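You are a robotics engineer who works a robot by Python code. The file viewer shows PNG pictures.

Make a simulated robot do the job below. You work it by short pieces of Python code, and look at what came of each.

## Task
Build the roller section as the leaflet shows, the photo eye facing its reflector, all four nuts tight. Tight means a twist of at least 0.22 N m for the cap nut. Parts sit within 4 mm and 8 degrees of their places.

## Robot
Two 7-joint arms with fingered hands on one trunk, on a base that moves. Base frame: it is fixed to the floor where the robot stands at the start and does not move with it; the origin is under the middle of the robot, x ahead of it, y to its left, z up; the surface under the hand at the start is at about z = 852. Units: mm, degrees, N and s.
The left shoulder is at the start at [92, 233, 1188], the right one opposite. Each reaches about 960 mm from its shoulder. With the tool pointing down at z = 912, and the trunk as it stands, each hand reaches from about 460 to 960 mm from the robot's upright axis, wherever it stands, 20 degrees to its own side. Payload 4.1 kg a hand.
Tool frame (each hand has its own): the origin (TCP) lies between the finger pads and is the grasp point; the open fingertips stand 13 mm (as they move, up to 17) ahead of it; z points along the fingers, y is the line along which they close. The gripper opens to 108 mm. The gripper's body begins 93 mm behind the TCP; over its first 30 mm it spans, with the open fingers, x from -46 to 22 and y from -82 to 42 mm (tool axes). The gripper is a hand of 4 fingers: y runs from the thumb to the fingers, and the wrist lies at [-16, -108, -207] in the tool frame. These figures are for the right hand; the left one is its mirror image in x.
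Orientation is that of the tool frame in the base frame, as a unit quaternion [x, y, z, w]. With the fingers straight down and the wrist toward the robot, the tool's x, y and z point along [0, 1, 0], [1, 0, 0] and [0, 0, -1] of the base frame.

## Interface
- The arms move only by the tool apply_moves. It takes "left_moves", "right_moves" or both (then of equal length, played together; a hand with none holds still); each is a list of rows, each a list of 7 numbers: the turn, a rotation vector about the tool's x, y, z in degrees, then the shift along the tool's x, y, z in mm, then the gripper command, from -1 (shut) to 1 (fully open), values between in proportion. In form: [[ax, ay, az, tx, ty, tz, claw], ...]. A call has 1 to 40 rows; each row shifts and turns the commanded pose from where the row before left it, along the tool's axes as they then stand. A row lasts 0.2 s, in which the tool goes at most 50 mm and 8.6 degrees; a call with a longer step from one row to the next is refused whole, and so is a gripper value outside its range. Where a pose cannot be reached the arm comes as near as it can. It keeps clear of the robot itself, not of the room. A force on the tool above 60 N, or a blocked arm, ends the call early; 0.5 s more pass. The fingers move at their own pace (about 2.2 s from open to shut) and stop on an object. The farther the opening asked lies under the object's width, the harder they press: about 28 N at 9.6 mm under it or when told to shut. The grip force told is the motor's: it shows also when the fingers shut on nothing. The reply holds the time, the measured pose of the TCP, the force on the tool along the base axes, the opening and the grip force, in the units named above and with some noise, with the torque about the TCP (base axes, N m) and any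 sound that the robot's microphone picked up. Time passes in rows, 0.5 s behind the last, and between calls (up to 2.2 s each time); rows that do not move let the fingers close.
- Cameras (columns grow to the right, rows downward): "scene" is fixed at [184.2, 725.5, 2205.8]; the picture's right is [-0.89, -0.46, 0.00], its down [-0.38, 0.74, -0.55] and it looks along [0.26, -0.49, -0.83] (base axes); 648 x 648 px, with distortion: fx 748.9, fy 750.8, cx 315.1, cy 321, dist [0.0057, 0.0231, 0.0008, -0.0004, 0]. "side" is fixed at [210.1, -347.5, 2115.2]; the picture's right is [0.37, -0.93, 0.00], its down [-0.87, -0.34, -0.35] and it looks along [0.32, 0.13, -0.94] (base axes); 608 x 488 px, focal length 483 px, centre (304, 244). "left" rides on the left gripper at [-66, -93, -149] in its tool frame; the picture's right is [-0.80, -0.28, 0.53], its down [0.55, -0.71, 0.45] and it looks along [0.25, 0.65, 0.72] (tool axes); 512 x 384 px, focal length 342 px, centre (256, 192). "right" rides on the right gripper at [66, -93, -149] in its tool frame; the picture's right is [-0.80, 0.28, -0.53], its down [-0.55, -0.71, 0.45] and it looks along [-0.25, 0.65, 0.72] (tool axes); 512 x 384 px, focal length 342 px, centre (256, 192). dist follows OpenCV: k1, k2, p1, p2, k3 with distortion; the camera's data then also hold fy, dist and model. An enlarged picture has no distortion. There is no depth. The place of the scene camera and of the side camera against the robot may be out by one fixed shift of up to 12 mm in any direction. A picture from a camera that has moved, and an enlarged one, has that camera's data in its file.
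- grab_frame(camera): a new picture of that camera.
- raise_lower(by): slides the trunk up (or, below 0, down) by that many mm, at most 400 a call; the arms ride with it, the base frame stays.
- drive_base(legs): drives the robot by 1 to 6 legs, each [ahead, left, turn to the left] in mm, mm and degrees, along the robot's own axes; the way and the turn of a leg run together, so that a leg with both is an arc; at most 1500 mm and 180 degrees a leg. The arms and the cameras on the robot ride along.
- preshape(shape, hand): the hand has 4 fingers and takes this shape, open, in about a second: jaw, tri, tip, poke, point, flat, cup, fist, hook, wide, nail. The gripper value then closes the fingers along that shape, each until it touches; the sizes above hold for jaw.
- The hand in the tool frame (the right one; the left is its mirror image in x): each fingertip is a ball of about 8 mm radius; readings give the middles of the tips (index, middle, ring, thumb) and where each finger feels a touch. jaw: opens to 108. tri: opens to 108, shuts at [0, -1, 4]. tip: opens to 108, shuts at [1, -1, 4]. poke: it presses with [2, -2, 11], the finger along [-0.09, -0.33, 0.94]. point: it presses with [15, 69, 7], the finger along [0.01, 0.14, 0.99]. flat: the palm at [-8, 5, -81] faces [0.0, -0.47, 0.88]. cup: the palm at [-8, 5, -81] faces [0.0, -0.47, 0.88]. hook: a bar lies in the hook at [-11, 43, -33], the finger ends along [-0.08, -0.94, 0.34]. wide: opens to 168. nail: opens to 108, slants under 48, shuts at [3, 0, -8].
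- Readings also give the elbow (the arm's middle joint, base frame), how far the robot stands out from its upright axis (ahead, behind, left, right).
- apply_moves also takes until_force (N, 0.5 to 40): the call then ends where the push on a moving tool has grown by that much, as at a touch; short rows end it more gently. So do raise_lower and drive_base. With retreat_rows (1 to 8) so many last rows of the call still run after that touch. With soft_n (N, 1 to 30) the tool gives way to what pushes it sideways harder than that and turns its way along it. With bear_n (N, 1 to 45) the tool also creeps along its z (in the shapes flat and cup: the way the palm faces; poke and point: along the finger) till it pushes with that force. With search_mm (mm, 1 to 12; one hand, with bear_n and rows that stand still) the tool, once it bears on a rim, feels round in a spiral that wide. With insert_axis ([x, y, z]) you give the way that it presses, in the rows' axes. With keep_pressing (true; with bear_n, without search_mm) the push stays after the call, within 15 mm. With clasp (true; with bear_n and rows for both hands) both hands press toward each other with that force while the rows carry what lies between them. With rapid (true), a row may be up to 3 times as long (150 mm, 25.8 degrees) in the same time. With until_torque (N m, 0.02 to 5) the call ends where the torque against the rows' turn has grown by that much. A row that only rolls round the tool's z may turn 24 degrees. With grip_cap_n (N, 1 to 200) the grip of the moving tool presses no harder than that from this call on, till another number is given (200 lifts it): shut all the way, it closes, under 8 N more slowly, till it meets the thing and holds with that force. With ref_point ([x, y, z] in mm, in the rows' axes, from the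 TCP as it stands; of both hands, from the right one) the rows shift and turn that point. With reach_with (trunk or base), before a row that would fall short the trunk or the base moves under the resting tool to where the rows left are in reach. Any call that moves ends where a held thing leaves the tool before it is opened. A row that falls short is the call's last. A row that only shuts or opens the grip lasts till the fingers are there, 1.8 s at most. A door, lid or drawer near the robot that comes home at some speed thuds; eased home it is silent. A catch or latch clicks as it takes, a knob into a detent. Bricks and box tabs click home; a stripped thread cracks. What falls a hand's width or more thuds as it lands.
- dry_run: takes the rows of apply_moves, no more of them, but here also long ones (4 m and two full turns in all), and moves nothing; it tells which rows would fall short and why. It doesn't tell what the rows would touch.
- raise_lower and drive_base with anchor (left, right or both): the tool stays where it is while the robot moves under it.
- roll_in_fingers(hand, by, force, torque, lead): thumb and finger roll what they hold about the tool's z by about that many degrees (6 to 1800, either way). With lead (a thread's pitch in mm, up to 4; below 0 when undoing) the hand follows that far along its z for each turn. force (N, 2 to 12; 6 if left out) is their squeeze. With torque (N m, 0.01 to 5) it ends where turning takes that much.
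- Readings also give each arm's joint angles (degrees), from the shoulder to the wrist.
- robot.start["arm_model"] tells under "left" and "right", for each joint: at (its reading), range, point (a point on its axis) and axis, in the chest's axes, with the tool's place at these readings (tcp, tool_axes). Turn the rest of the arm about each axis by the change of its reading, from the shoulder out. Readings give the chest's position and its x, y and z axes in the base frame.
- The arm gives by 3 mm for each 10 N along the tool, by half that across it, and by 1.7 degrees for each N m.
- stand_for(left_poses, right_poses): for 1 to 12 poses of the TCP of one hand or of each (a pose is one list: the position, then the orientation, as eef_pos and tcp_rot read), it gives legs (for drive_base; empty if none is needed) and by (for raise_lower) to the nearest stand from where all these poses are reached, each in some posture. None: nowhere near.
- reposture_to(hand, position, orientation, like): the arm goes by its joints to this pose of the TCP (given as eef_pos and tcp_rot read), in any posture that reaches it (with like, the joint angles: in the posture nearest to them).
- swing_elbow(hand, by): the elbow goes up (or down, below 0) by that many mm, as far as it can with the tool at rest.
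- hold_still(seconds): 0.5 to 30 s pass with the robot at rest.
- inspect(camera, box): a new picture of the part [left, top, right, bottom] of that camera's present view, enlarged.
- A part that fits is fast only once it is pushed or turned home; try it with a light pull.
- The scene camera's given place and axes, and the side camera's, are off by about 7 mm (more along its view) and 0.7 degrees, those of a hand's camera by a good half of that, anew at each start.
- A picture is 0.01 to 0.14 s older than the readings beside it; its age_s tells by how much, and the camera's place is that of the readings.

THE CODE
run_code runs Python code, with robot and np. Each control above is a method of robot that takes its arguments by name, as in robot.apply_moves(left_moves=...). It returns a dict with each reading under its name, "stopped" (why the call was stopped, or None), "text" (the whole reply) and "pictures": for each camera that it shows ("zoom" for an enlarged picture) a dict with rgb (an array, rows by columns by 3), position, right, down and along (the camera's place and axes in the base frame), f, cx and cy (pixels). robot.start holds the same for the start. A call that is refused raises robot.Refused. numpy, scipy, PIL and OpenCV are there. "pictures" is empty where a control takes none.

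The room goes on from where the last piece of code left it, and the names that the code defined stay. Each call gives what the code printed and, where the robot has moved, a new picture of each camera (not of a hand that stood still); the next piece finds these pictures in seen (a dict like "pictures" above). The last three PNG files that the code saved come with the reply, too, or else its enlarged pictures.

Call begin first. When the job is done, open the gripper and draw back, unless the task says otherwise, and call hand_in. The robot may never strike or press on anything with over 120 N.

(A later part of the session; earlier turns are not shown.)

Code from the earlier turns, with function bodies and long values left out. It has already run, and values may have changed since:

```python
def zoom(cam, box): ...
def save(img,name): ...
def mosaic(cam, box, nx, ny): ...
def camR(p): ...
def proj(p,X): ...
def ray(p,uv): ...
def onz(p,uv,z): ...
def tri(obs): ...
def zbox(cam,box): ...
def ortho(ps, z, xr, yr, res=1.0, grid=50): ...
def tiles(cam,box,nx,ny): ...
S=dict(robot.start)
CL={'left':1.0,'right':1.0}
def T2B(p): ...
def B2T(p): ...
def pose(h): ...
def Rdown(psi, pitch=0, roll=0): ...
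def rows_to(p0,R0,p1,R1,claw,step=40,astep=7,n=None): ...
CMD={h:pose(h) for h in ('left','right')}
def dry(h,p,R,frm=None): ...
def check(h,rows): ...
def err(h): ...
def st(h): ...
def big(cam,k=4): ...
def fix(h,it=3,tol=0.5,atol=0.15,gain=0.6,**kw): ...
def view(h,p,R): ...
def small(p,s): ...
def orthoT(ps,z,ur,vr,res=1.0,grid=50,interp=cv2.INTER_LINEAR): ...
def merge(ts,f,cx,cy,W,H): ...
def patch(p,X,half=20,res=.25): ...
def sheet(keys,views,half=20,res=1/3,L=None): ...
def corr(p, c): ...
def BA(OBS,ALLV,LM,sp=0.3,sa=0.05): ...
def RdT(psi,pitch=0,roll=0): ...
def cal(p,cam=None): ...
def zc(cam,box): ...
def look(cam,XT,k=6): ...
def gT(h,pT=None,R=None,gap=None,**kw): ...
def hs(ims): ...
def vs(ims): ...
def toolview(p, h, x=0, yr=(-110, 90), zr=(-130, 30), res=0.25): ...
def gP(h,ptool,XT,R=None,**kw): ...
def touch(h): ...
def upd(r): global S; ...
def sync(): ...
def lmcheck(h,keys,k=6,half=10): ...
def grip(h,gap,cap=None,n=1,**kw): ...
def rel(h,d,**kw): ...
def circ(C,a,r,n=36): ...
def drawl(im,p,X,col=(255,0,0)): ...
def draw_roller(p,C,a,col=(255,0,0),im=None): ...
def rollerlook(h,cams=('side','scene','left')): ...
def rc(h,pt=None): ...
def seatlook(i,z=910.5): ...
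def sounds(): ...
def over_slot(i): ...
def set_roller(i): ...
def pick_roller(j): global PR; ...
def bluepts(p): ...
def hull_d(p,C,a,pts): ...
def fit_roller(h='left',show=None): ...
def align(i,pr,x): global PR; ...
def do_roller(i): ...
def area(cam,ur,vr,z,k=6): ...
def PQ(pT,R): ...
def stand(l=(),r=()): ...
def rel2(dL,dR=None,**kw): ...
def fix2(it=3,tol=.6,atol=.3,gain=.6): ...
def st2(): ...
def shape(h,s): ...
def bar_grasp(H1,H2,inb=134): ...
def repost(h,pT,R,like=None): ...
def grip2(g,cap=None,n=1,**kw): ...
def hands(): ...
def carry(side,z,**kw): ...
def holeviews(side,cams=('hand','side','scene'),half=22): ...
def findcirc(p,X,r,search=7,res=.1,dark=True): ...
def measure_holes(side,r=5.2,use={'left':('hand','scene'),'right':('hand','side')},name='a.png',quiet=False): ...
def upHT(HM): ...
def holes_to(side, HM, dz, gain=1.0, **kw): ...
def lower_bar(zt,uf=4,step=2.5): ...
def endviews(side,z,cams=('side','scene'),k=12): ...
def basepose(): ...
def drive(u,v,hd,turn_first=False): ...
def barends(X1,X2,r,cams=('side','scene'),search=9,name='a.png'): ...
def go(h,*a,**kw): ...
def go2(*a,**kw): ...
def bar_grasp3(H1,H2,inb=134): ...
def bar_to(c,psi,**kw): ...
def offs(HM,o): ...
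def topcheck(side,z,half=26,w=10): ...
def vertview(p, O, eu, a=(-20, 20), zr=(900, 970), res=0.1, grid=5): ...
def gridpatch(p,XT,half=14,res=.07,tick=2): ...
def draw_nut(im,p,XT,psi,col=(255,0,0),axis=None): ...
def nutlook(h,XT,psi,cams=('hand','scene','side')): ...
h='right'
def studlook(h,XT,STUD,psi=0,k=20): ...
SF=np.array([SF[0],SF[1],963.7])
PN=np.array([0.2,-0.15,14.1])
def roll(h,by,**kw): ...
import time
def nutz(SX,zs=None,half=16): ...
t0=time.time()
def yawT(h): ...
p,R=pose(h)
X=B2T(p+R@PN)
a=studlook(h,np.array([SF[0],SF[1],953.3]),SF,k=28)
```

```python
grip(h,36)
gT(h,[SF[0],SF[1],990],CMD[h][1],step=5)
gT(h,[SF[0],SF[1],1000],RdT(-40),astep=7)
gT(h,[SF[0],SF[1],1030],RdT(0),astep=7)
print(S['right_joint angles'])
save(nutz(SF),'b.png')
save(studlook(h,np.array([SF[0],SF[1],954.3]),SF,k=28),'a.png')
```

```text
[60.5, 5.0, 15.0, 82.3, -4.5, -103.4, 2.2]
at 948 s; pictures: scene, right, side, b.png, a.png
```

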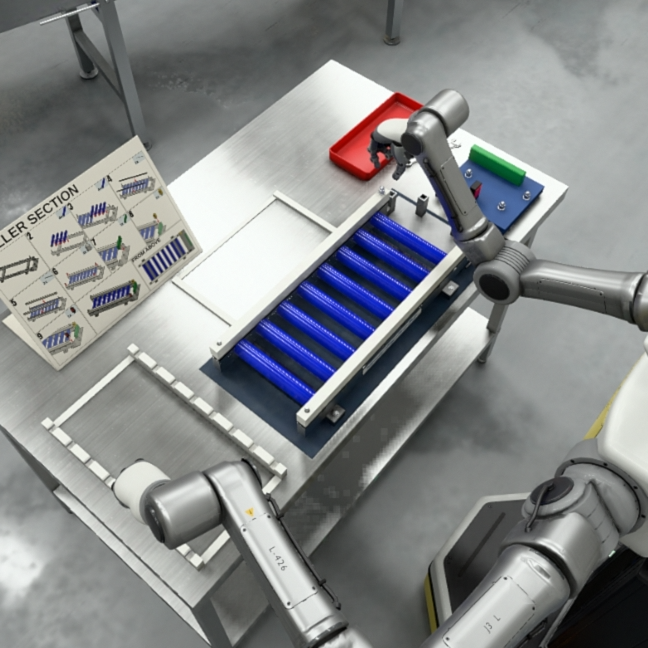

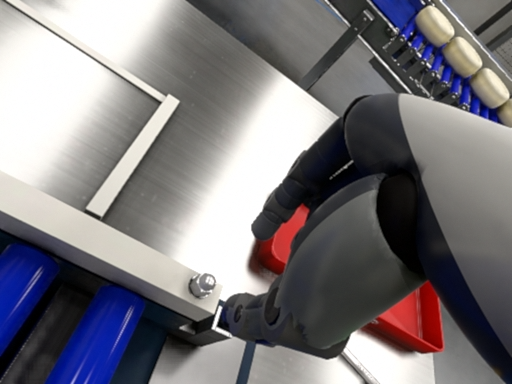

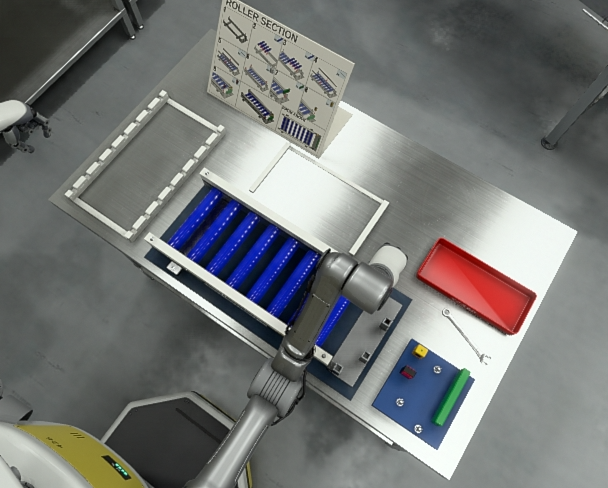

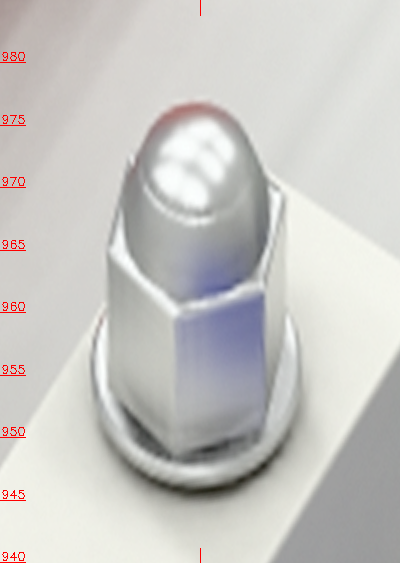

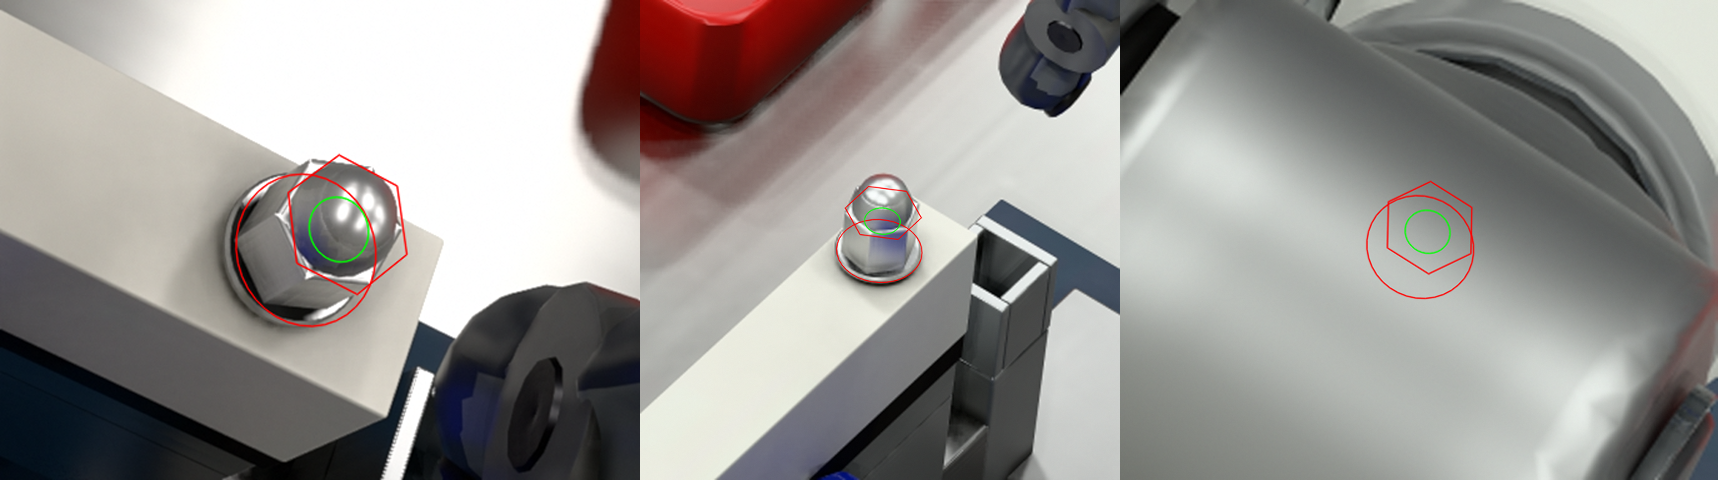

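```python
print(B2T(S['right_elbow']))
gT(h,[SF[0],SF[1],1110],RdT(0),step=20)
print(B2T(S['right_elbow']))
repost(h,[SF[0],SF[1],1110],RdT(20),like=[60,65,-40,95,75,-75,30])
print(sounds())
```

```text
[ 306.85 -202.37  999.1 ]
[ 330.09 -204.86 1058.1 ]
None [73.9, 54.0, -43.5, 86.1, 70.8, -79.0, 23.4] [ 277.82 -447.17 1177.3 ]
right T [ 656.74 -247.3  1109.5 ] err [-0.56 -0.05 -0.5 ] [-0.3   0.16  0.08] F [ 0.22 -0.05  0.2 ] M [-0.02  0.01  0.02] gap 33.7 grip 0.0
[]
at 952 s; pictures: scene, right, side
```

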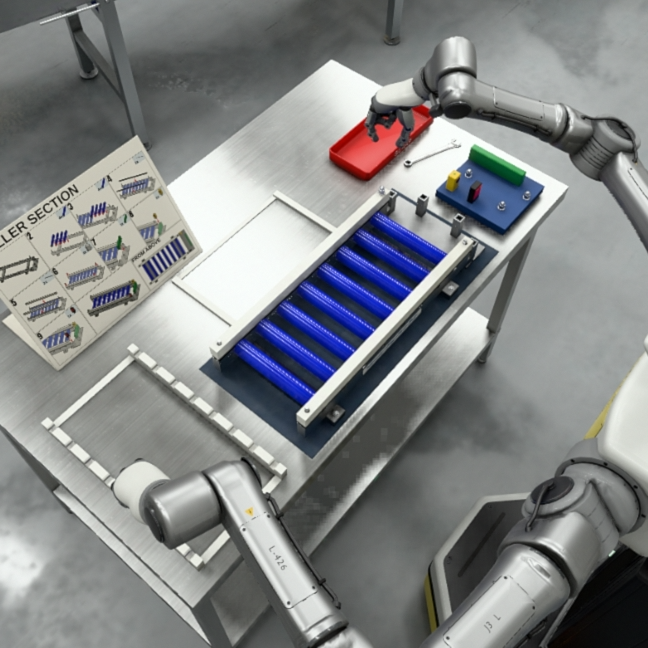

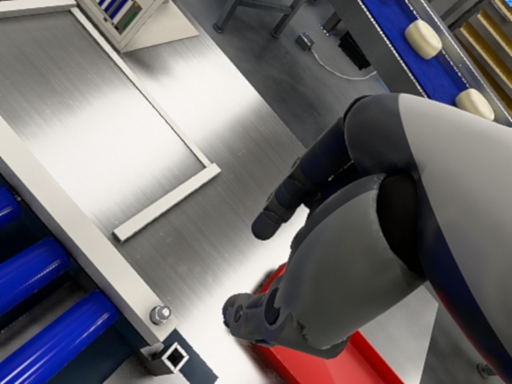

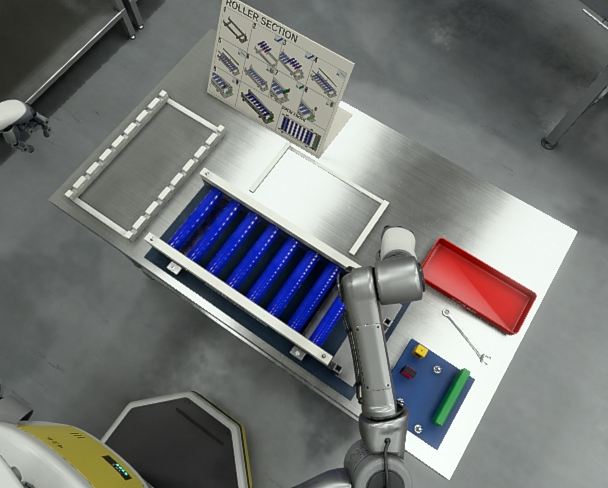

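```python
def centre(h,tol=0.7,n=6):
    for k in range(n):
        e=err(h)[0]
        if np.linalg.norm(e)<tol: break
        fix(h,it=1,gain=0.65)
    return err(h)[0]
def mz(h,n=3):
    m=[];f=[]
    for k in range(n):
        upd(robot.hold_still(seconds=0.5)); m.append(B2T(S[h+'_ft_torque'])); f.append(B2T(S[h+'_mean force']))
    return np.mean(m,0).round(3),np.mean(f,0).round(1)
def turn(h,d,step=6,ut=0.1,lead=1.25):
    n=int(np.ceil(abs(d)/step)); y0=yawT(h)
    r=upd(robot.apply_moves(**{h+'_moves':[[0,0,d/n,0,0,lead*d/n/360,CL[h]]]*n},until_torque=ut)); sync()
    print('turned %.1f'%(y0-yawT(h)),'yaw %.1f'%yawT(h),r['stopped'],sounds(),'p',B2T(pose(h)[0]),'F',B2T(S[h+'_wrist_force']),'Mz',S[h+'_ft_torque'][2],'gap',S[h+'_finger_gap'],'grip',S[h+'_grip_force'],touch(h))
    return r
gT(h,[SF[0],SF[1],985],RdT(20),gap=26,step=25)
centre(h)
gT(h,[SF[0],SF[1],967.6],RdT(20),step=3,until_force=4); CMD[h]=(T2B([SF[0],SF[1],967.6]),RdT(20))
print(centre(h)); st(h)
grip(h,0,cap=10); st(h); print(touch(h))
turn(h,60)
save(nutz(SF),'b.png')
save(studlook(h,np.array([SF[0],SF[1],953.9]),SF,psi=yawT(h),k=28),'a.png')
```

```text
[-0.38  0.5   0.1 ]
right T [ 656.92 -246.75  967.7 ] err [-0.38  0.5   0.1 ] [0.11 0.2  0.08] F [-0.07  0.29 -1.  ] M [ 0.   -0.02 -0.02] gap 25.3 grip 0.0
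right T [ 656.55 -246.94  967.5 ] err [-0.75  0.31 -0.1 ] [0.11 0.2  0.08] F [-1.36 -0.31  0.9 ] M [ 0.01  0.   -0.01] gap 9.1 grip 10.2
[[1.2, 6.5, 4.1], None, None, [0.1, -6.1, 2.8]]
turned 60.5 yaw -40.4 None [] p [ 657.88 -246.94  967.1 ] F [-1.33  0.   -0.4 ] Mz -0.01 gap 8.9 grip 10.2 [[1.3, 6.7, 3.5], None, None, [0.4, -6.2, 3.0]]
at 961 s; pictures: scene, right, side, b.png, a.png
```

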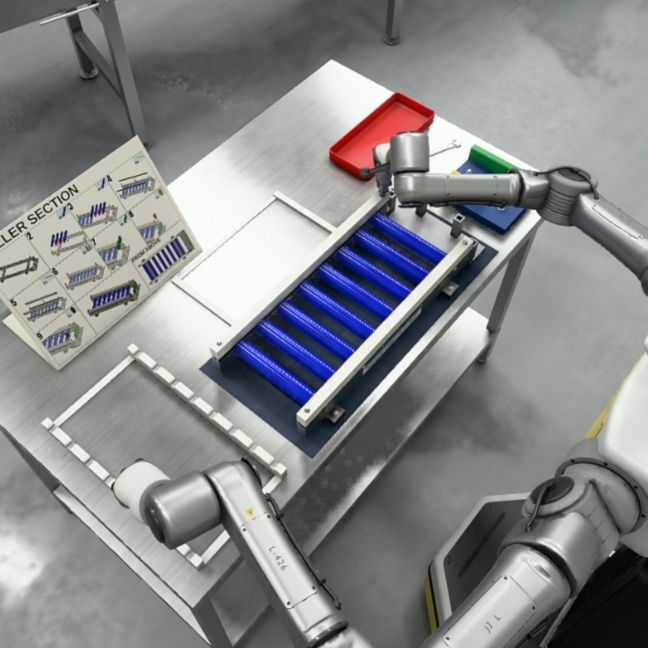

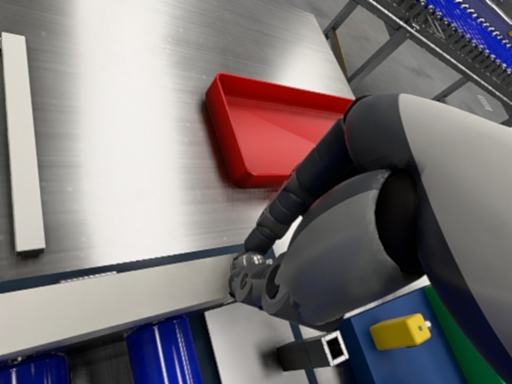

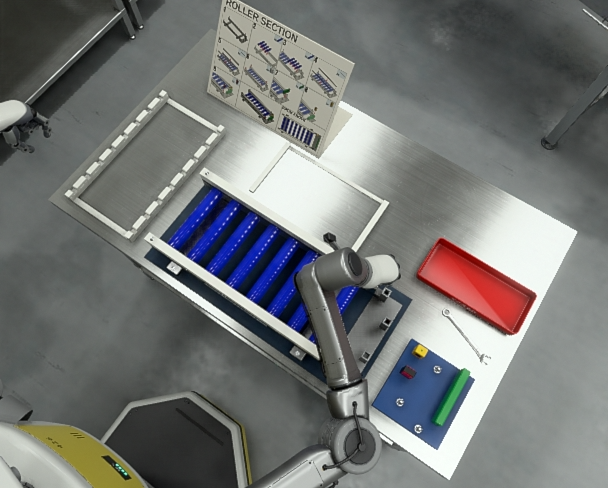

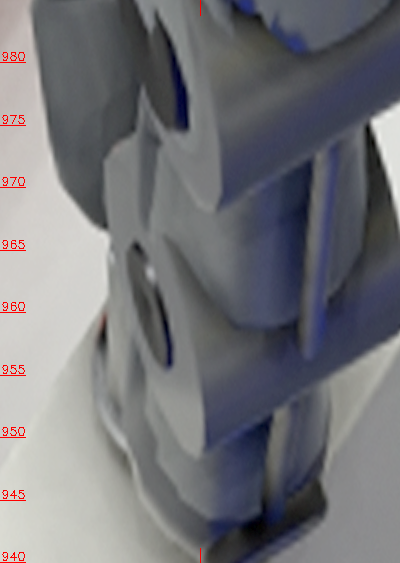

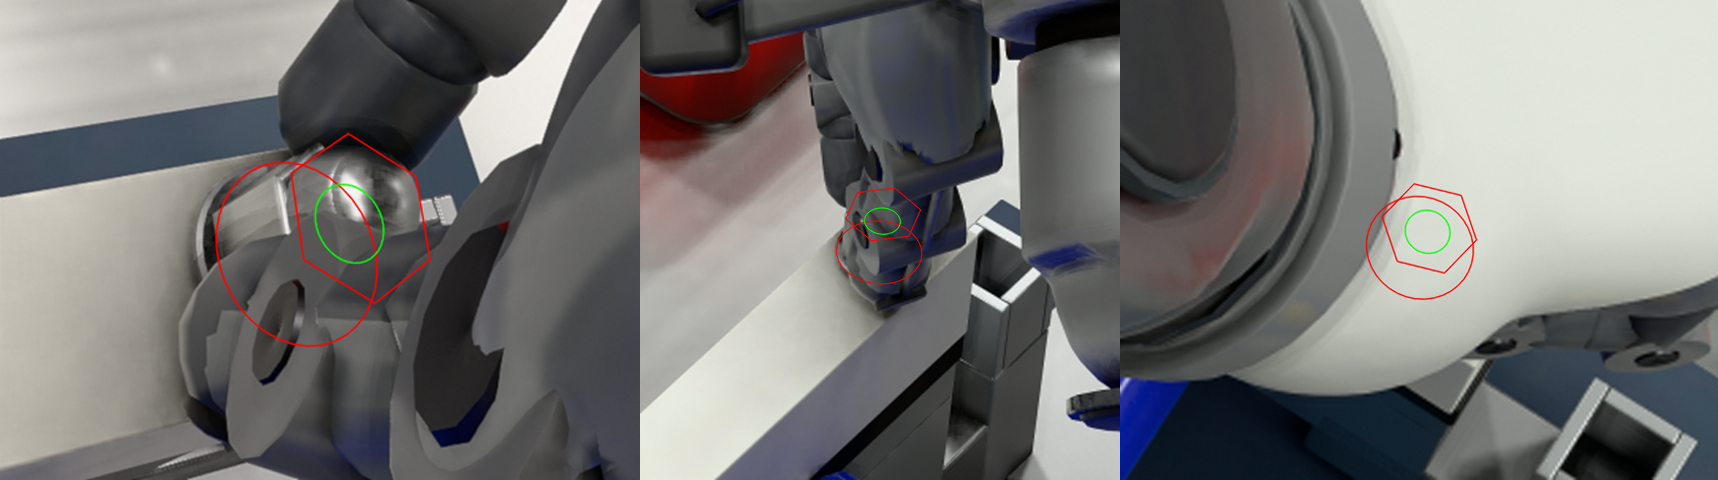

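```python
def restart(h,SX,z,psi,gap=24):
    grip(h,gap)
    gT(h,[SX[0],SX[1],z+1.0],RdT(psi),astep=8)
    CMD[h]=(T2B([SX[0],SX[1],z]),RdT(psi))
    fix(h,it=1,gain=0.9)
    e=centre(h,0.8,4)
    return e
for k in range(6):
    e=restart(h,SF,967.2,20); 
    grip(h,0,cap=10); print('e',e,'F',B2T(S[h+'_wrist_force']),'gap',S[h+'_finger_gap'])
    r=turn(h,60,step=5,ut=0.08)
    if r['stopped']: break
print(mz(h))
save(studlook(h,np.array([SF[0],SF[1],953.3]),SF,psi=yawT(h),k=28),'a.png')
```

```text
e [0.02 0.08 0.3 ] F [2.53 0.58 0.6 ] gap 8.3
turned 59.8 yaw -39.9 None [] p [ 657.12 -247.63  967.8 ] F [ 1.33  0.92 -0.4 ] Mz 0.01 gap 7.5 grip 9.4 [[1.2, 6.6, 5.2], None, None, [0.3, -7.2, 2.8]]
e [ 1.26  0.06 -1.3 ] F [ 2.32 -0.29 -0.4 ] gap 8.1
turned 59.9 yaw -40.0 None [] p [ 658.05 -247.21  966.1 ] F [ 1.   -3.47 -0.5 ] Mz 0.04 gap 7.4 grip 9.9 [[1.0, 5.8, 4.9], None, None, [0.6, -6.9, 3.4]]
e [ 0.28 -0.17  0.5 ] F [3.78 0.97 0.7 ] gap 7.7
turned 59.8 yaw -40.0 None [] p [ 657.27 -248.31  966.4 ] F [2.42 1.07 0.6 ] Mz 0.02 gap 8.4 grip 9.4 [[0.5, 6.0, 4.9], None, None, [1.4, -7.9, 3.4]]
e [ 0.47  0.8  -0.6 ] F [ 1.18 -0.24  0.  ] gap 7.4
turned 60.1 yaw -40.2 None [] p [ 657.53 -247.63  966.6 ] F [3.02 0.69 1.2 ] Mz 0.03 gap 7.2 grip 10.0 [[0.6, 6.0, 4.8], None, None, [1.0, -7.3, 3.2]]
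e [ 0.15 -0.5   0.4 ] F [2.46 0.46 0.2 ] gap 9.2
turned 59.7 yaw -39.6 None [] p [ 658.86 -245.38  967.9 ] F [ 7.19  5.34 -1.4 ] Mz 0.09 gap 7.6 grip 9.9 [[0.2, 7.8, 5.3], None, None, [0.0, -6.3, 2.9]]
e [ 0.21 -0.29 -0.6 ] F [ 0.76 -1.98 -0.7 ] gap 8.1
turned 34.8 yaw -14.7 stopped in row 8 (right hand): the torque grew by the amount asked; the commanded pose is now the measured one [] p [ 657.53 -247.63  966.9 ] F [ 1.23  0.9  -0.2 ] Mz 0.12 gap 7.4 grip 10.1 [[0.9, 7.1, 4.4], None, None, [1.4, -6.9, 3.5]]
(array([ 0.01, -0.  ,  0.1 ]), array([ 1.7,  1. , -0.2]))
at 1025 s; pictures: scene, right, side, a.png
```

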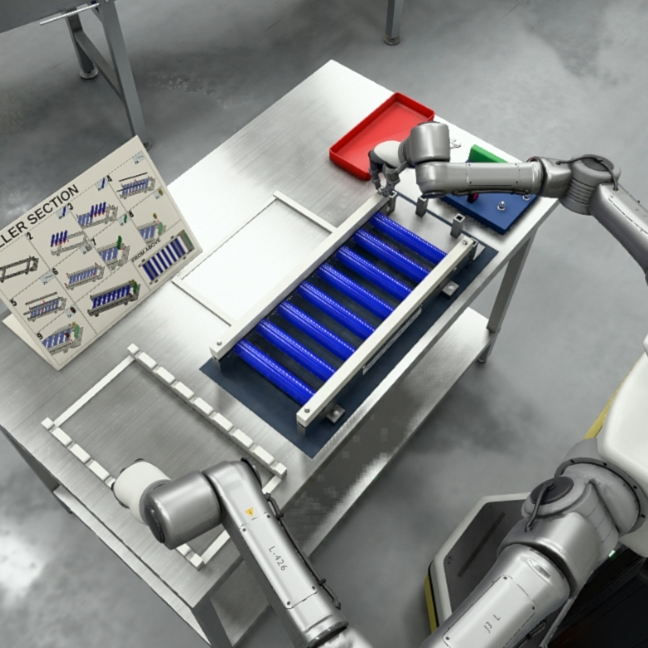

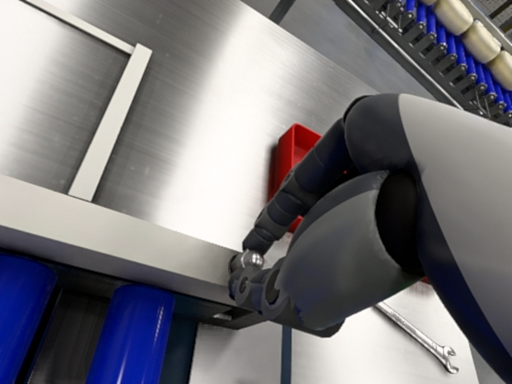

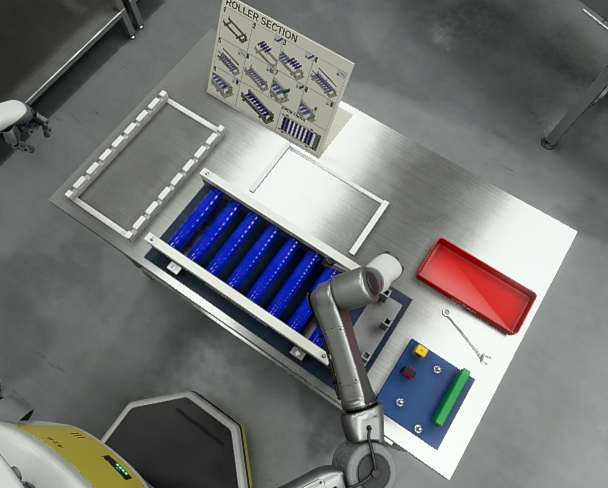

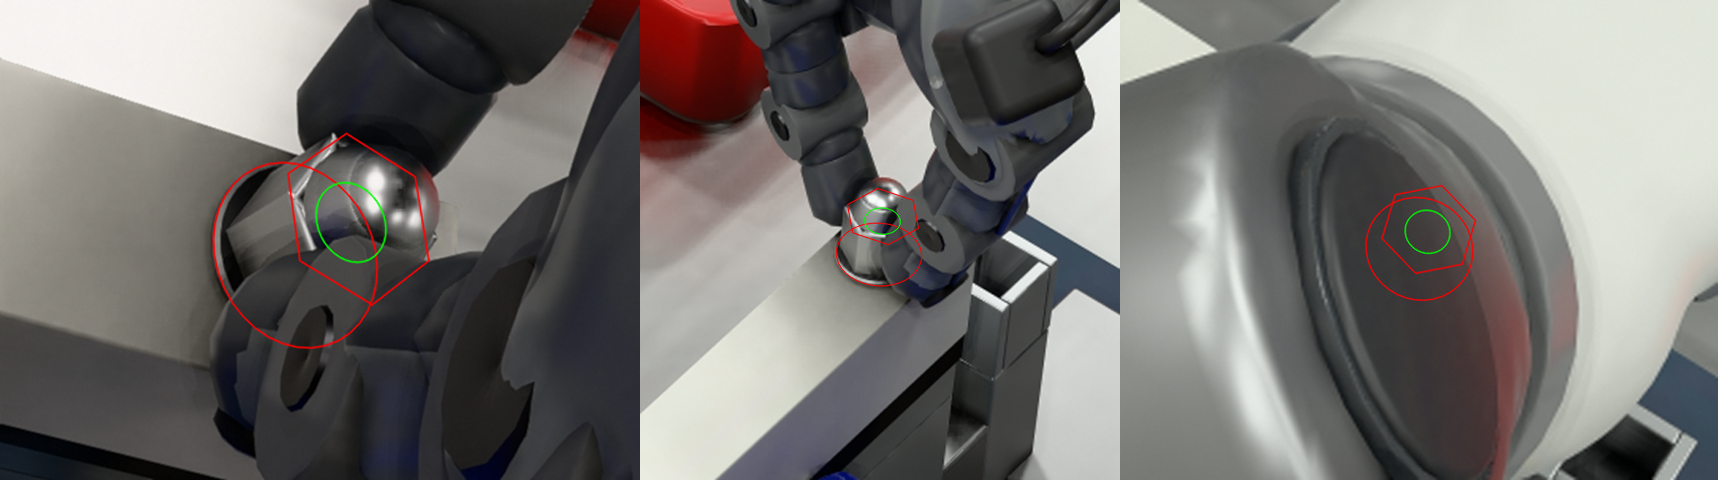

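```python
grip(h,0,cap=24); st(h); print(touch(h))
for k in range(8):
    r=turn(h,4,step=2,ut=0.15,lead=0)
    m,f=mz(h,2); print('   ',m,f)
    if m[2]>0.27: break
save(studlook(h,np.array([SF[0],SF[1],953.3]),SF,psi=yawT(h),k=28),'a.png')
```

```text
right T [ 657.68 -247.4   966.5 ] err [ 0.15  0.24 -0.4 ] [0. 0. 0.] F [ 1.61  2.83 -0.2 ] M [ 0.   -0.02  0.09] gap 8.4 grip 24.3
[[-0.1, 7.2, 4.4], None, None, [0.5, -6.5, 3.3]]
turned 4.4 yaw -19.1 None [] p [ 657.58 -247.42  966.7 ] F [1.9  1.56 0.1 ] Mz 0.13 gap 7.8 grip 23.6 [[0.1, 6.5, 4.1], None, None, [1.6, -7.2, 4.0]]
    [ 0.01 -0.06  0.12] [0.9 1.8 0.1]
turned 3.6 yaw -22.6 None [] p [ 657.56 -247.32  966.5 ] F [0.48 1.03 0.3 ] Mz 0.12 gap 7.8 grip 23.9 [[0.4, 7.5, 3.9], None, None, [1.8, -7.6, 2.4]]
    [ 0.01 -0.01  0.14] [1.2 1.3 0.1]
turned 4.2 yaw -26.8 None [] p [ 657.48 -247.44  966.5 ] F [ 1.5   1.98 -0.5 ] Mz 0.15 gap 7.8 grip 23.5 [[-0.5, 7.4, 3.5], None, None, [2.2, -6.4, 3.0]]
    [ 0.01 -0.02  0.17] [1.2 1.9 0.2]
turned 3.8 yaw -30.6 None [] p [ 657.48 -247.44  966.6 ] F [ 1.27  1.62 -0.2 ] Mz 0.15 gap 7.8 grip 24.2 [[0.1, 6.2, 3.4], None, None, [1.8, -6.9, 3.3]]
    [-0.   -0.03  0.14] [1.2 1.6 0.3]
turned 4.1 yaw -34.9 None [] p [ 657.48 -247.44  966.5 ] F [ 1.19  1.09 -0.1 ] Mz 0.18 gap 8.0 grip 24.4 [[-0.6, 6.3, 4.1], None, None, [1.6, -6.9, 2.4]]
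    [-0.02 -0.04  0.19] [ 1.1  1.7 -0.1]
turned 3.6 yaw -38.5 None [] p [ 657.39 -247.46  966.7 ] F [1.   1.46 0.6 ] Mz 0.17 gap 7.7 grip 24.1 [[0.4, 6.9, 3.3], None, None, [3.0, -6.3, 3.1]]
    [-0.   -0.03  0.19] [0.9 1.6 0.2]
turned 3.8 yaw -42.7 None [] p [ 657.39 -247.46  966.5 ] F [0.25 1.6  0.1 ] Mz 0.18 gap 7.7 grip 23.6 [[-0.4, 6.1, 3.6], None, None, [2.6, -7.7, 2.8]]
    [-0.   -0.01  0.19] [ 1.1  1.2 -0. ]
turned 4.0 yaw -46.9 None [] p [ 657.48 -247.85  966.5 ] F [ 0.99  3.3  -0.5 ] Mz 0.15 gap 7.6 grip 24.0 [[0.1, 6.0, 4.6], None, None, [2.4, -8.3, 3.0]]
    [-0.   -0.03  0.2 ] [0.3 2.7 0.1]
at 1039 s; pictures: scene, right, side, a.png
```

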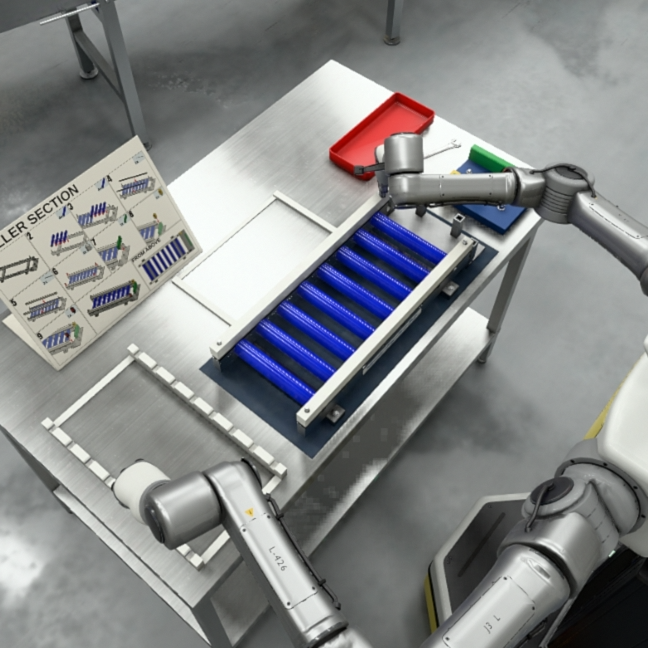

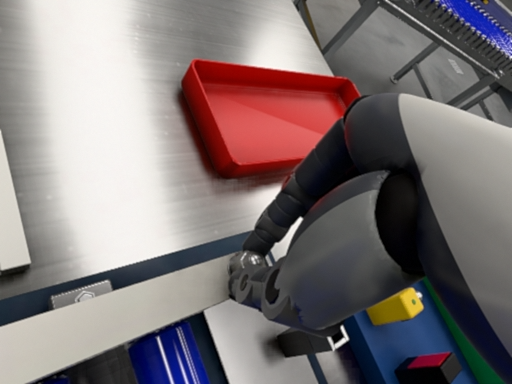

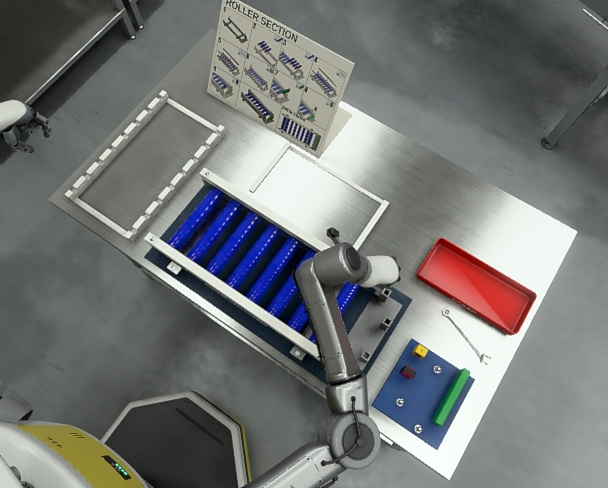

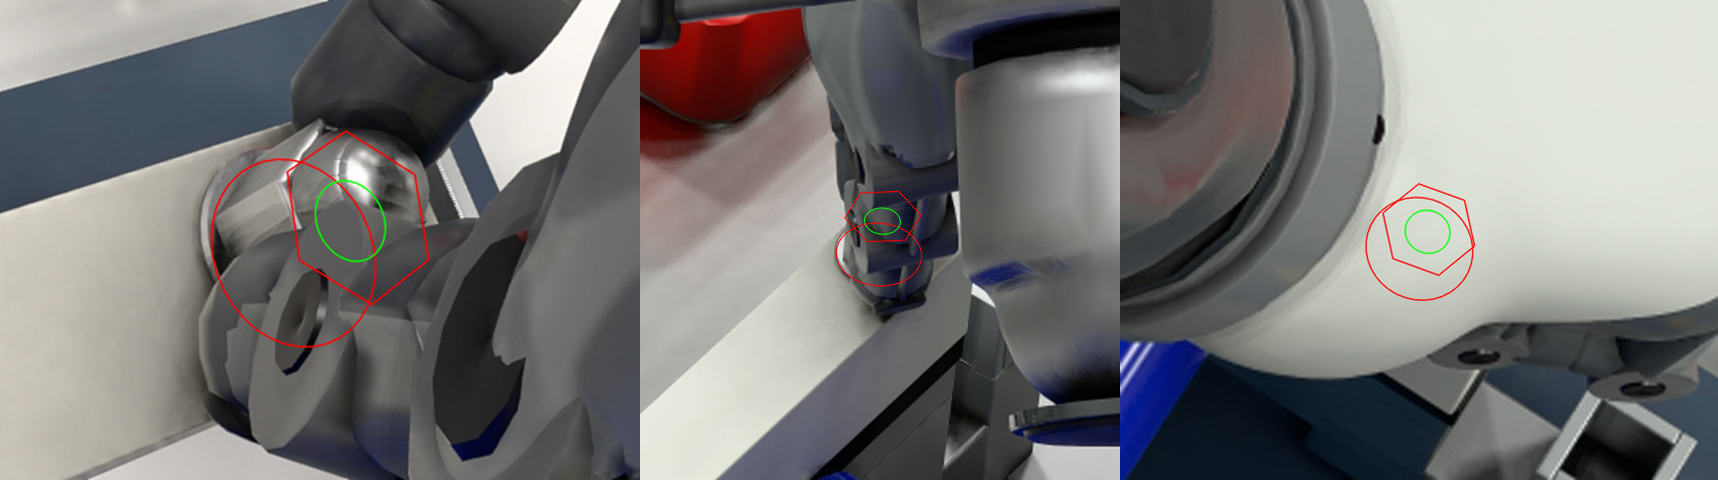

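```python
e=restart(h,SF,966.7,30); print(e)
save(nutz(SF),'b.png')
print('bias',mz(h,3))
grip(h,0,cap=200); st(h); print(touch(h))
for k in range(14):
    r=turn(h,5,step=2.5,ut=0.25,lead=0)
    m,f=mz(h,2); print('   ',m,f)
    if m[2]>0.29: break
save(studlook(h,np.array([SF[0],SF[1],953.3]),SF,psi=yawT(h),k=28),'a.png')
```

```text
[-0.64 -0.17  0.4 ]
bias (array([ 0.  , -0.01,  0.  ]), array([0. , 0. , 0.2]))
right T [ 657.03 -247.24  966.8 ] err [-0.27  0.01  0.1 ] [-0.27  0.24  0.11] F [ 0.79 -0.33  0.1 ] M [ 0.06 -0.03  0.03] gap 7.3 grip 28.3
[[0.6, 8.6, 3.9], None, None, [1.2, -5.5, 2.7]]
turned 4.5 yaw 25.6 None [] p [ 657.02 -246.31  965.9 ] F [1.66 1.71 0.9 ] Mz 0.08 gap 6.6 grip 28.3 [[0.7, 7.6, 3.8], None, None, [0.9, -6.0, 3.4]]
    [ 0.05 -0.01  0.07] [0.7 1.5 0.2]
turned 5.0 yaw 20.6 None [] p [ 657.07 -246.51  966.  ] F [ 1.01  0.95 -0.2 ] Mz 0.12 gap 6.6 grip 28.0 [[1.2, 7.5, 4.2], None, None, [0.9, -6.3, 3.5]]
    [ 0.03 -0.02  0.15] [0.9 2.  0.1]
turned 5.1 yaw 15.6 None [] p [ 657.02 -246.31  965.8 ] F [ 1.73  1.42 -0.3 ] Mz 0.22 gap 6.6 grip 27.8 [[0.6, 6.8, 3.3], None, None, [2.0, -6.2, 2.8]]
    [ 0.03 -0.04  0.18] [ 1.3  2.3 -0.1]
turned 5.0 yaw 10.6 None [] p [ 655.71 -238.31  964.9 ] F [-6.9  12.27 -0.5 ] Mz -0.03 gap 7.7 grip 28.3 None
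    [ 0.1   0.02 -0.04] [-5.1 16.   1.2]
turned 5.1 yaw 5.5 None [] p [ 655.78 -239.52  967.4 ] F [-2.91 17.7   0.7 ] Mz -0.01 gap 0.0 grip 27.3 None
    [ 0.11  0.02 -0.04] [-2.5 17.6  0.4]
turned 5.0 yaw 0.5 None [] p [ 655.98 -239.06  967.5 ] F [-2.3  18.14  0.2 ] Mz -0.05 gap 0.0 grip 27.7 None
    [ 0.14  0.03 -0.02] [-2.1 18.9  0.4]
turned 4.9 yaw -4.4 None [] p [ 656.   -239.16  967.5 ] F [-1.01 17.    0.2 ] Mz 0.03 gap 0.0 grip 27.9 None
    [0.06 0.02 0.03] [-1.2 16.   0.8]
turned 4.9 yaw -9.3 None [] p [ 656.25 -238.9   967.5 ] F [-0.41 17.96 -0.2 ] Mz 0.04 gap 0.0 grip 28.0 None
    [ 0.04 -0.01  0.07] [-0.5 17.2  0.2]
turned 4.9 yaw -14.2 None [] p [ 657.64 -238.69  967.6 ] F [-0.65 15.85 -0.1 ] Mz 0.04 gap 0.0 grip 27.7 None
    [0.07 0.   0.06] [-0.5 15.8  0.4]
turned 4.7 yaw -19.3 None [] p [ 658.03 -238.6   967.6 ] F [ 0.69 17.19 -0.7 ] Mz 0.05 gap 0.0 grip 27.8 None
    [ 0.03 -0.01  0.04] [ 1.2 17.3  0. ]
turned 4.7 yaw -24.1 None [] p [ 656.97 -239.35  967.8 ] F [ 2.41 19.53  1.1 ] Mz 0.07 gap 0.0 grip 28.2 None
    [ 0.01 -0.02  0.06] [ 2.4 19.   0.7]
turned 4.0 yaw -28.1 stopped in row 2 (right hand): the held thing left the tool; the commanded pose is now the measured one [] p [ 657.5  -237.18  966.5 ] F [ 1.86  8.02 -0.1 ] Mz 0.03 gap 0.0 grip 28.4 None
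    [ 0.04 -0.04  0.  ] [1.4 6.2 0. ]
turned 5.0 yaw -33.1 None [] p [ 657.61 -236.74  966.6 ] F [ 0.39  4.6  -0.5 ] Mz 0.02 gap 0.0 grip 28.7 None
    [ 0.   -0.01  0.  ] [-0.1  4.1 -0.7]
turned 5.0 yaw -38.1 None [] p [ 657.7  -236.72  966.2 ] F [0.8  6.85 0.6 ] Mz 0.01 gap 0.0 grip 27.6 None
    [0.06 0.01 0.01] [-0.5  6.6  0.8]
at 1075 s; pictures: scene, right, side, b.png, a.png
```

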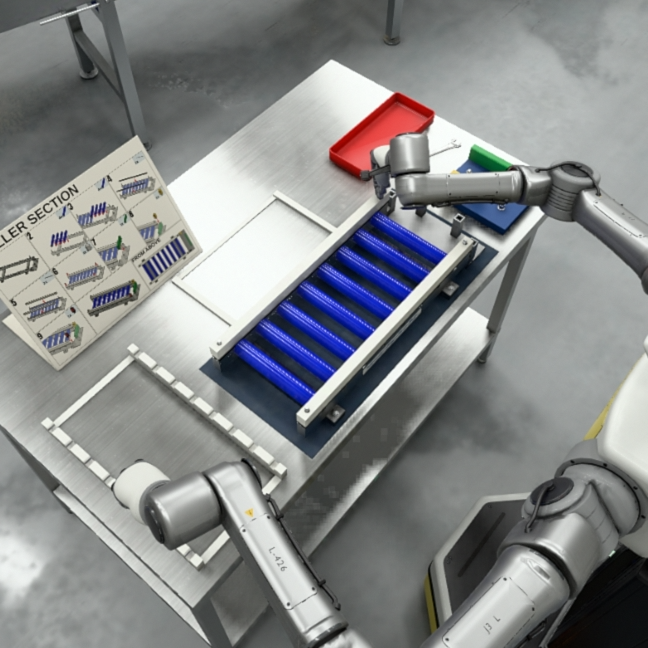

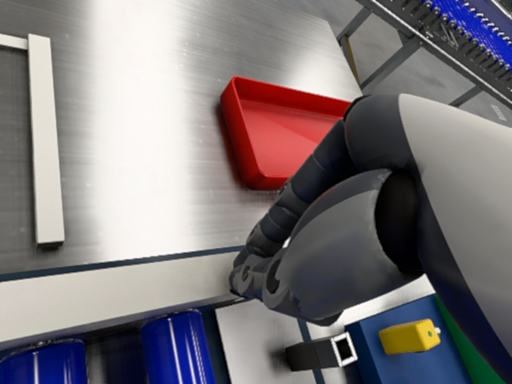

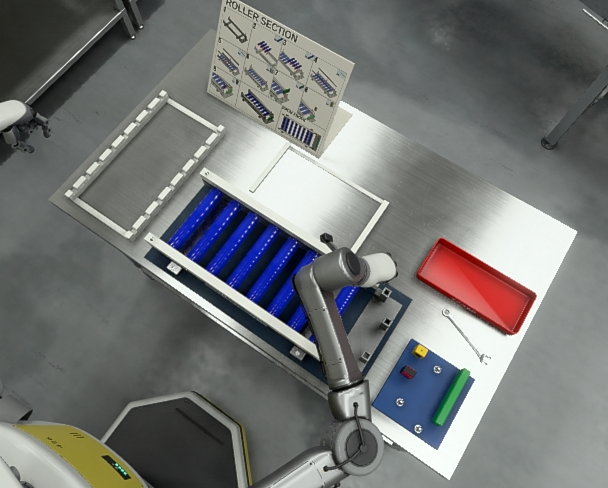

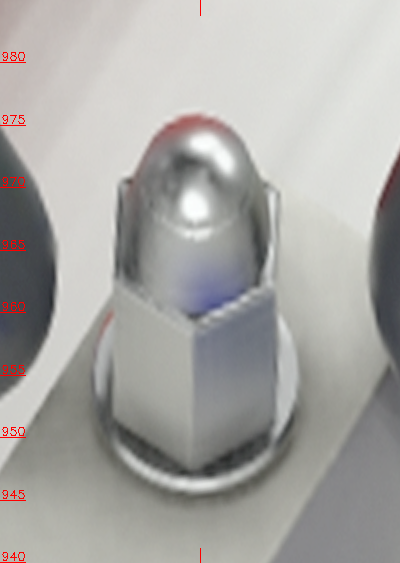

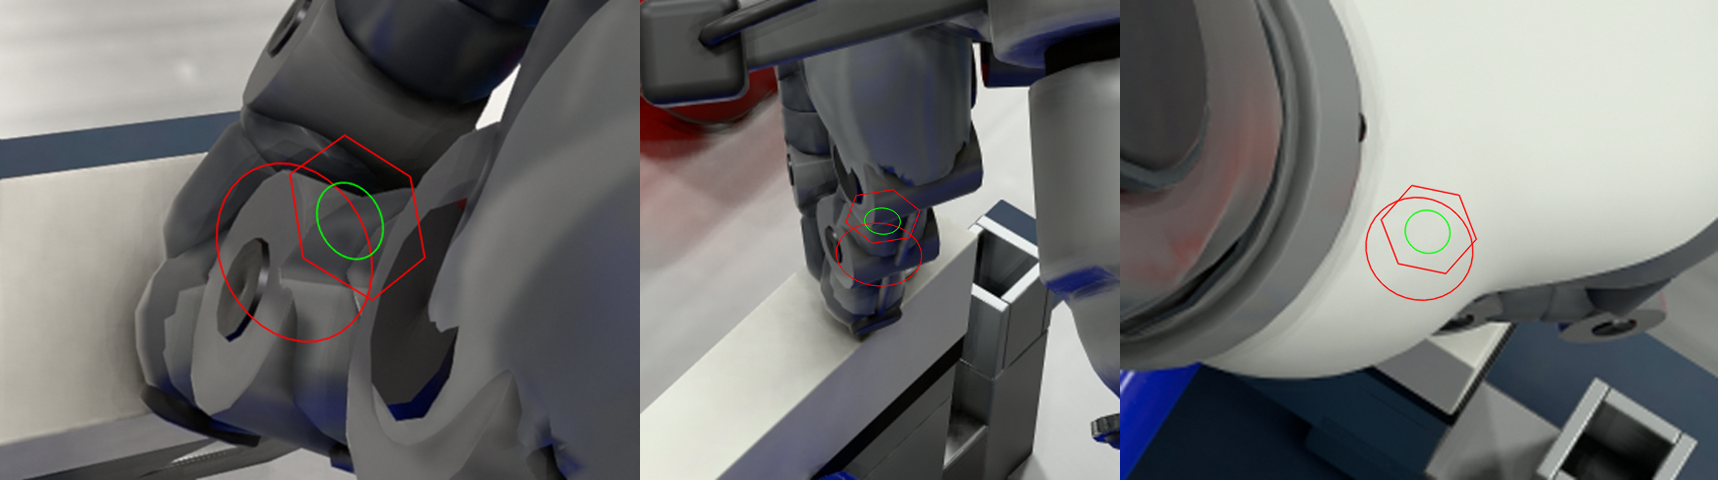

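```python
grip(h,34); sync(); st(h)
rel(h,[0,0,40],step=8)
gT(h,[SF[0],SF[1],1020],RdT(20))
save(nutz(SF),'b.png')
for shp in ('tri','nail'):
    shape(h,shp)
    for g in (40,24,16,10,0):
        grip(h,g,n=2); print(shp,g,S['right_finger_gap'],S['right_fingertips'])
    pz=look('scene',B2T(pose(h)[0])+[0,0,15],12)
    if shp=='tri': a=pz['rgb']
save(hs([a,pz['rgb']]),'a.png')
```

```text
right T [ 657.72 -237.23  968.  ] err [0. 0. 0.] [0. 0. 0.] F [-0.22  0.05  0.5 ] M [-0.01 -0.02  0.  ] gap 33.4 grip 0.1
tri 40 40.4 [[8.3, 26.7, 3.5], [-9.6, 27.6, 2.9], [-26.9, -7.5, -59.7], [-1.8, -27.9, 2.4]]
tri 24 26.0 [[8.8, 22.4, 4.3], [-10.2, 19.2, 4.1], [-26.9, -7.5, -59.7], [-0.7, -20.4, 3.2]]
tri 16 16.9 [[10.3, 14.6, 4.5], [-9.7, 14.9, 3.5], [-27.4, -8.0, -60.2], [0.0, -16.2, 3.1]]
tri 10 10.7 [[9.7, 12.1, 4.2], [-8.7, 12.6, 3.6], [-27.4, -8.0, -60.2], [-0.4, -14.5, 3.3]]
tri 0 0.0 [[9.2, 3.8, 3.7], [-7.8, 0.4, 2.1], [-27.2, -8.3, -63.2], [2.3, -3.4, 2.3]]
nail 40 39.7 [[0.5, 27.1, -7.4], [-9.4, -4.0, -50.8], [-27.1, -8.3, -59.8], [-1.3, -29.0, -9.2]]
nail 24 23.8 [[2.3, 18.4, -8.1], [-9.4, -4.0, -50.8], [-27.1, -8.3, -59.8], [1.2, -19.1, -10.1]]
nail 16 15.3 [[2.0, 15.0, -8.0], [-9.5, -4.0, -51.9], [-27.1, -8.3, -59.8], [1.0, -14.7, -9.2]]
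nail 10 8.7 [[3.1, 11.4, -8.5], [-9.5, -4.0, -51.9], [-27.1, -8.3, -59.8], [1.7, -11.8, -9.2]]
nail 0 0.1 [[4.5, 5.9, -7.6], [-9.3, -3.9, -53.6], [-27.4, -7.9, -62.9], [3.1, -4.5, -10.6]]
at 1097 s; pictures: scene, right, side, b.png, a.png
```

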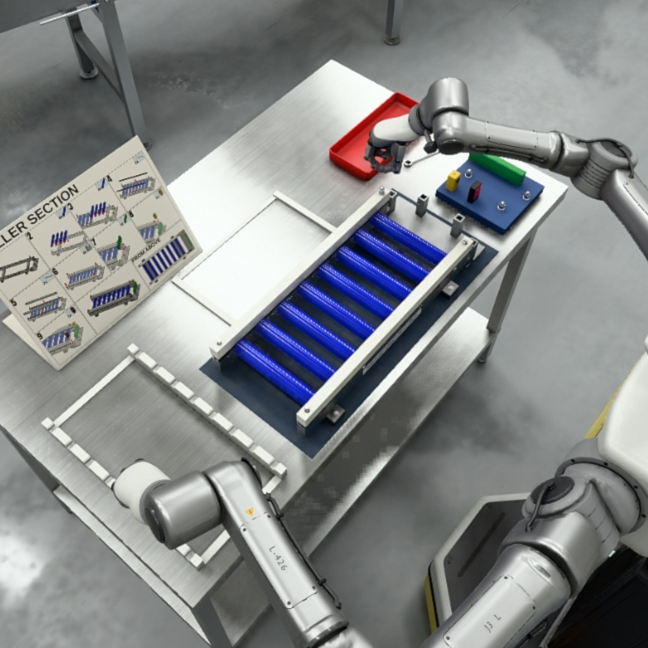

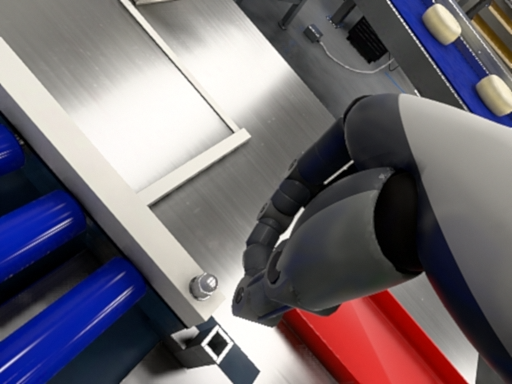

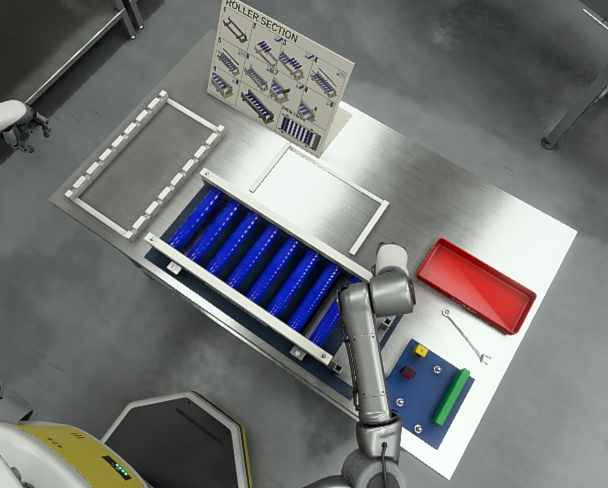

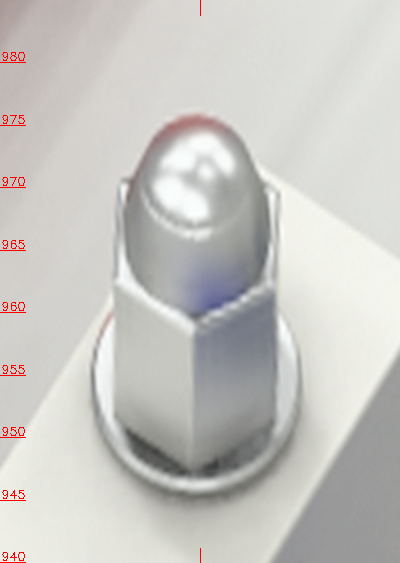

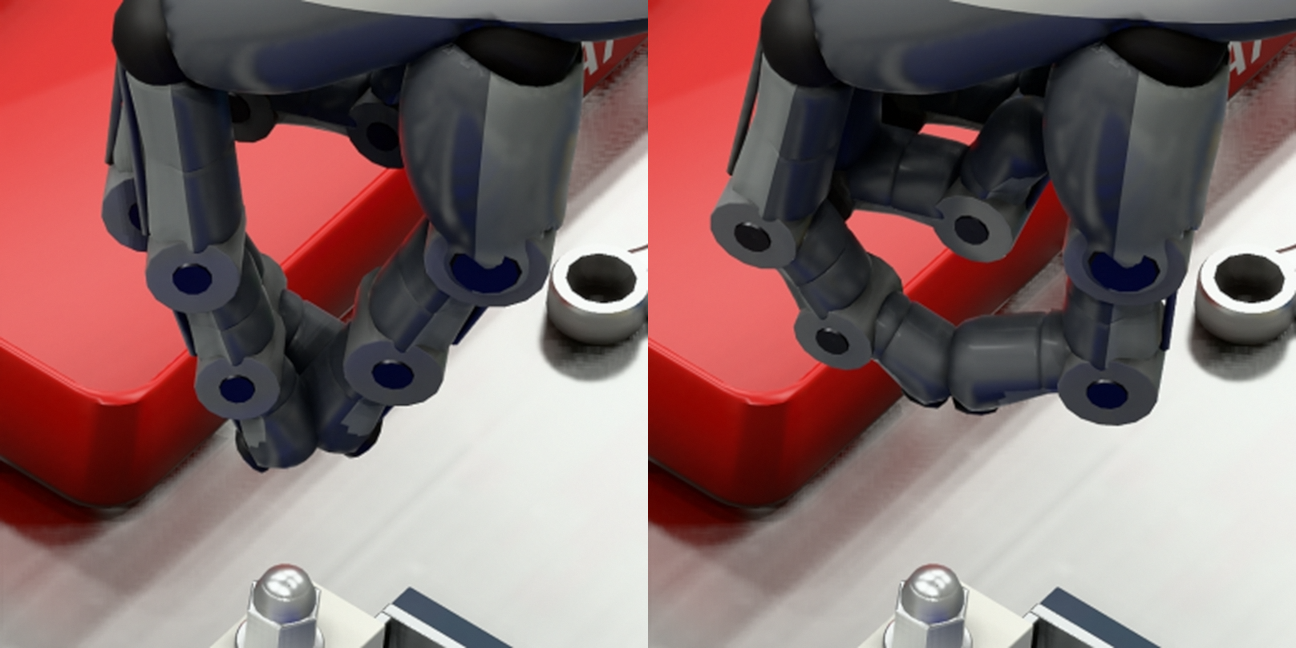

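```python
shape(h,'tri'); grip(h,28)
PT=np.array([0,1.0,0])
gP(h,PT,[SF[0],SF[1],985],RdT(31),step=15); centre(h)
gP(h,PT,[SF[0],SF[1],966.7],RdT(31),step=3,until_force=4)
CMD[h]=(T2B([SF[0],SF[1],966.7])-RdT(31)@PT,RdT(31)); print(centre(h)); st(h); print(touch(h))
grip(h,0,cap=12); st(h); print(touch(h),S['right_fingertips'])
grip(h,0,cap=24); st(h); print(touch(h),S['right_fingertips'])
save(studlook(h,np.array([SF[0],SF[1],953.3]),SF,psi=yawT(h),k=28),'a.png')
```

```text
[-1.05  0.05  2.6 ]
right T [ 655.39 -247.71  969.3 ] err [-1.05  0.05  2.6 ] [0.15 0.06 0.09] F [-0.59 -0.55 -0.1 ] M [0.02 0.   0.01] gap 28.1 grip 0.1
None
right T [ 655.49 -247.69  969.  ] err [-0.95  0.07  2.3 ] [0.15 0.06 0.09] F [-1.41 -0.12 -0.8 ] M [ 0.    0.03 -0.03] gap 9.6 grip 12.1
[[4.2, 7.2, 4.6], [-5.0, 9.2, 4.1], None, [1.3, -4.0, 3.3]] [[8.6, 9.4, 4.0], [-10.7, 12.1, 3.7], [-27.2, -7.0, -61.8], [1.3, -10.8, 2.3]]
right T [ 655.69 -248.57  968.5 ] err [-0.75 -0.8   1.8 ] [0.26 0.02 0.09] F [-2.09 -1.61 -0.2 ] M [-0.05 -0.07 -0.02] gap 6.8 grip 24.2
[[4.9, 7.0, 3.8], [-5.2, 7.5, 8.8], None, [1.6, -3.1, 3.3]] [[9.8, 8.9, 4.2], [-9.6, 11.1, 2.7], [-27.7, -6.2, -67.3], [0.8, -8.6, 2.7]]
at 1112 s; pictures: scene, right, side, a.png
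```

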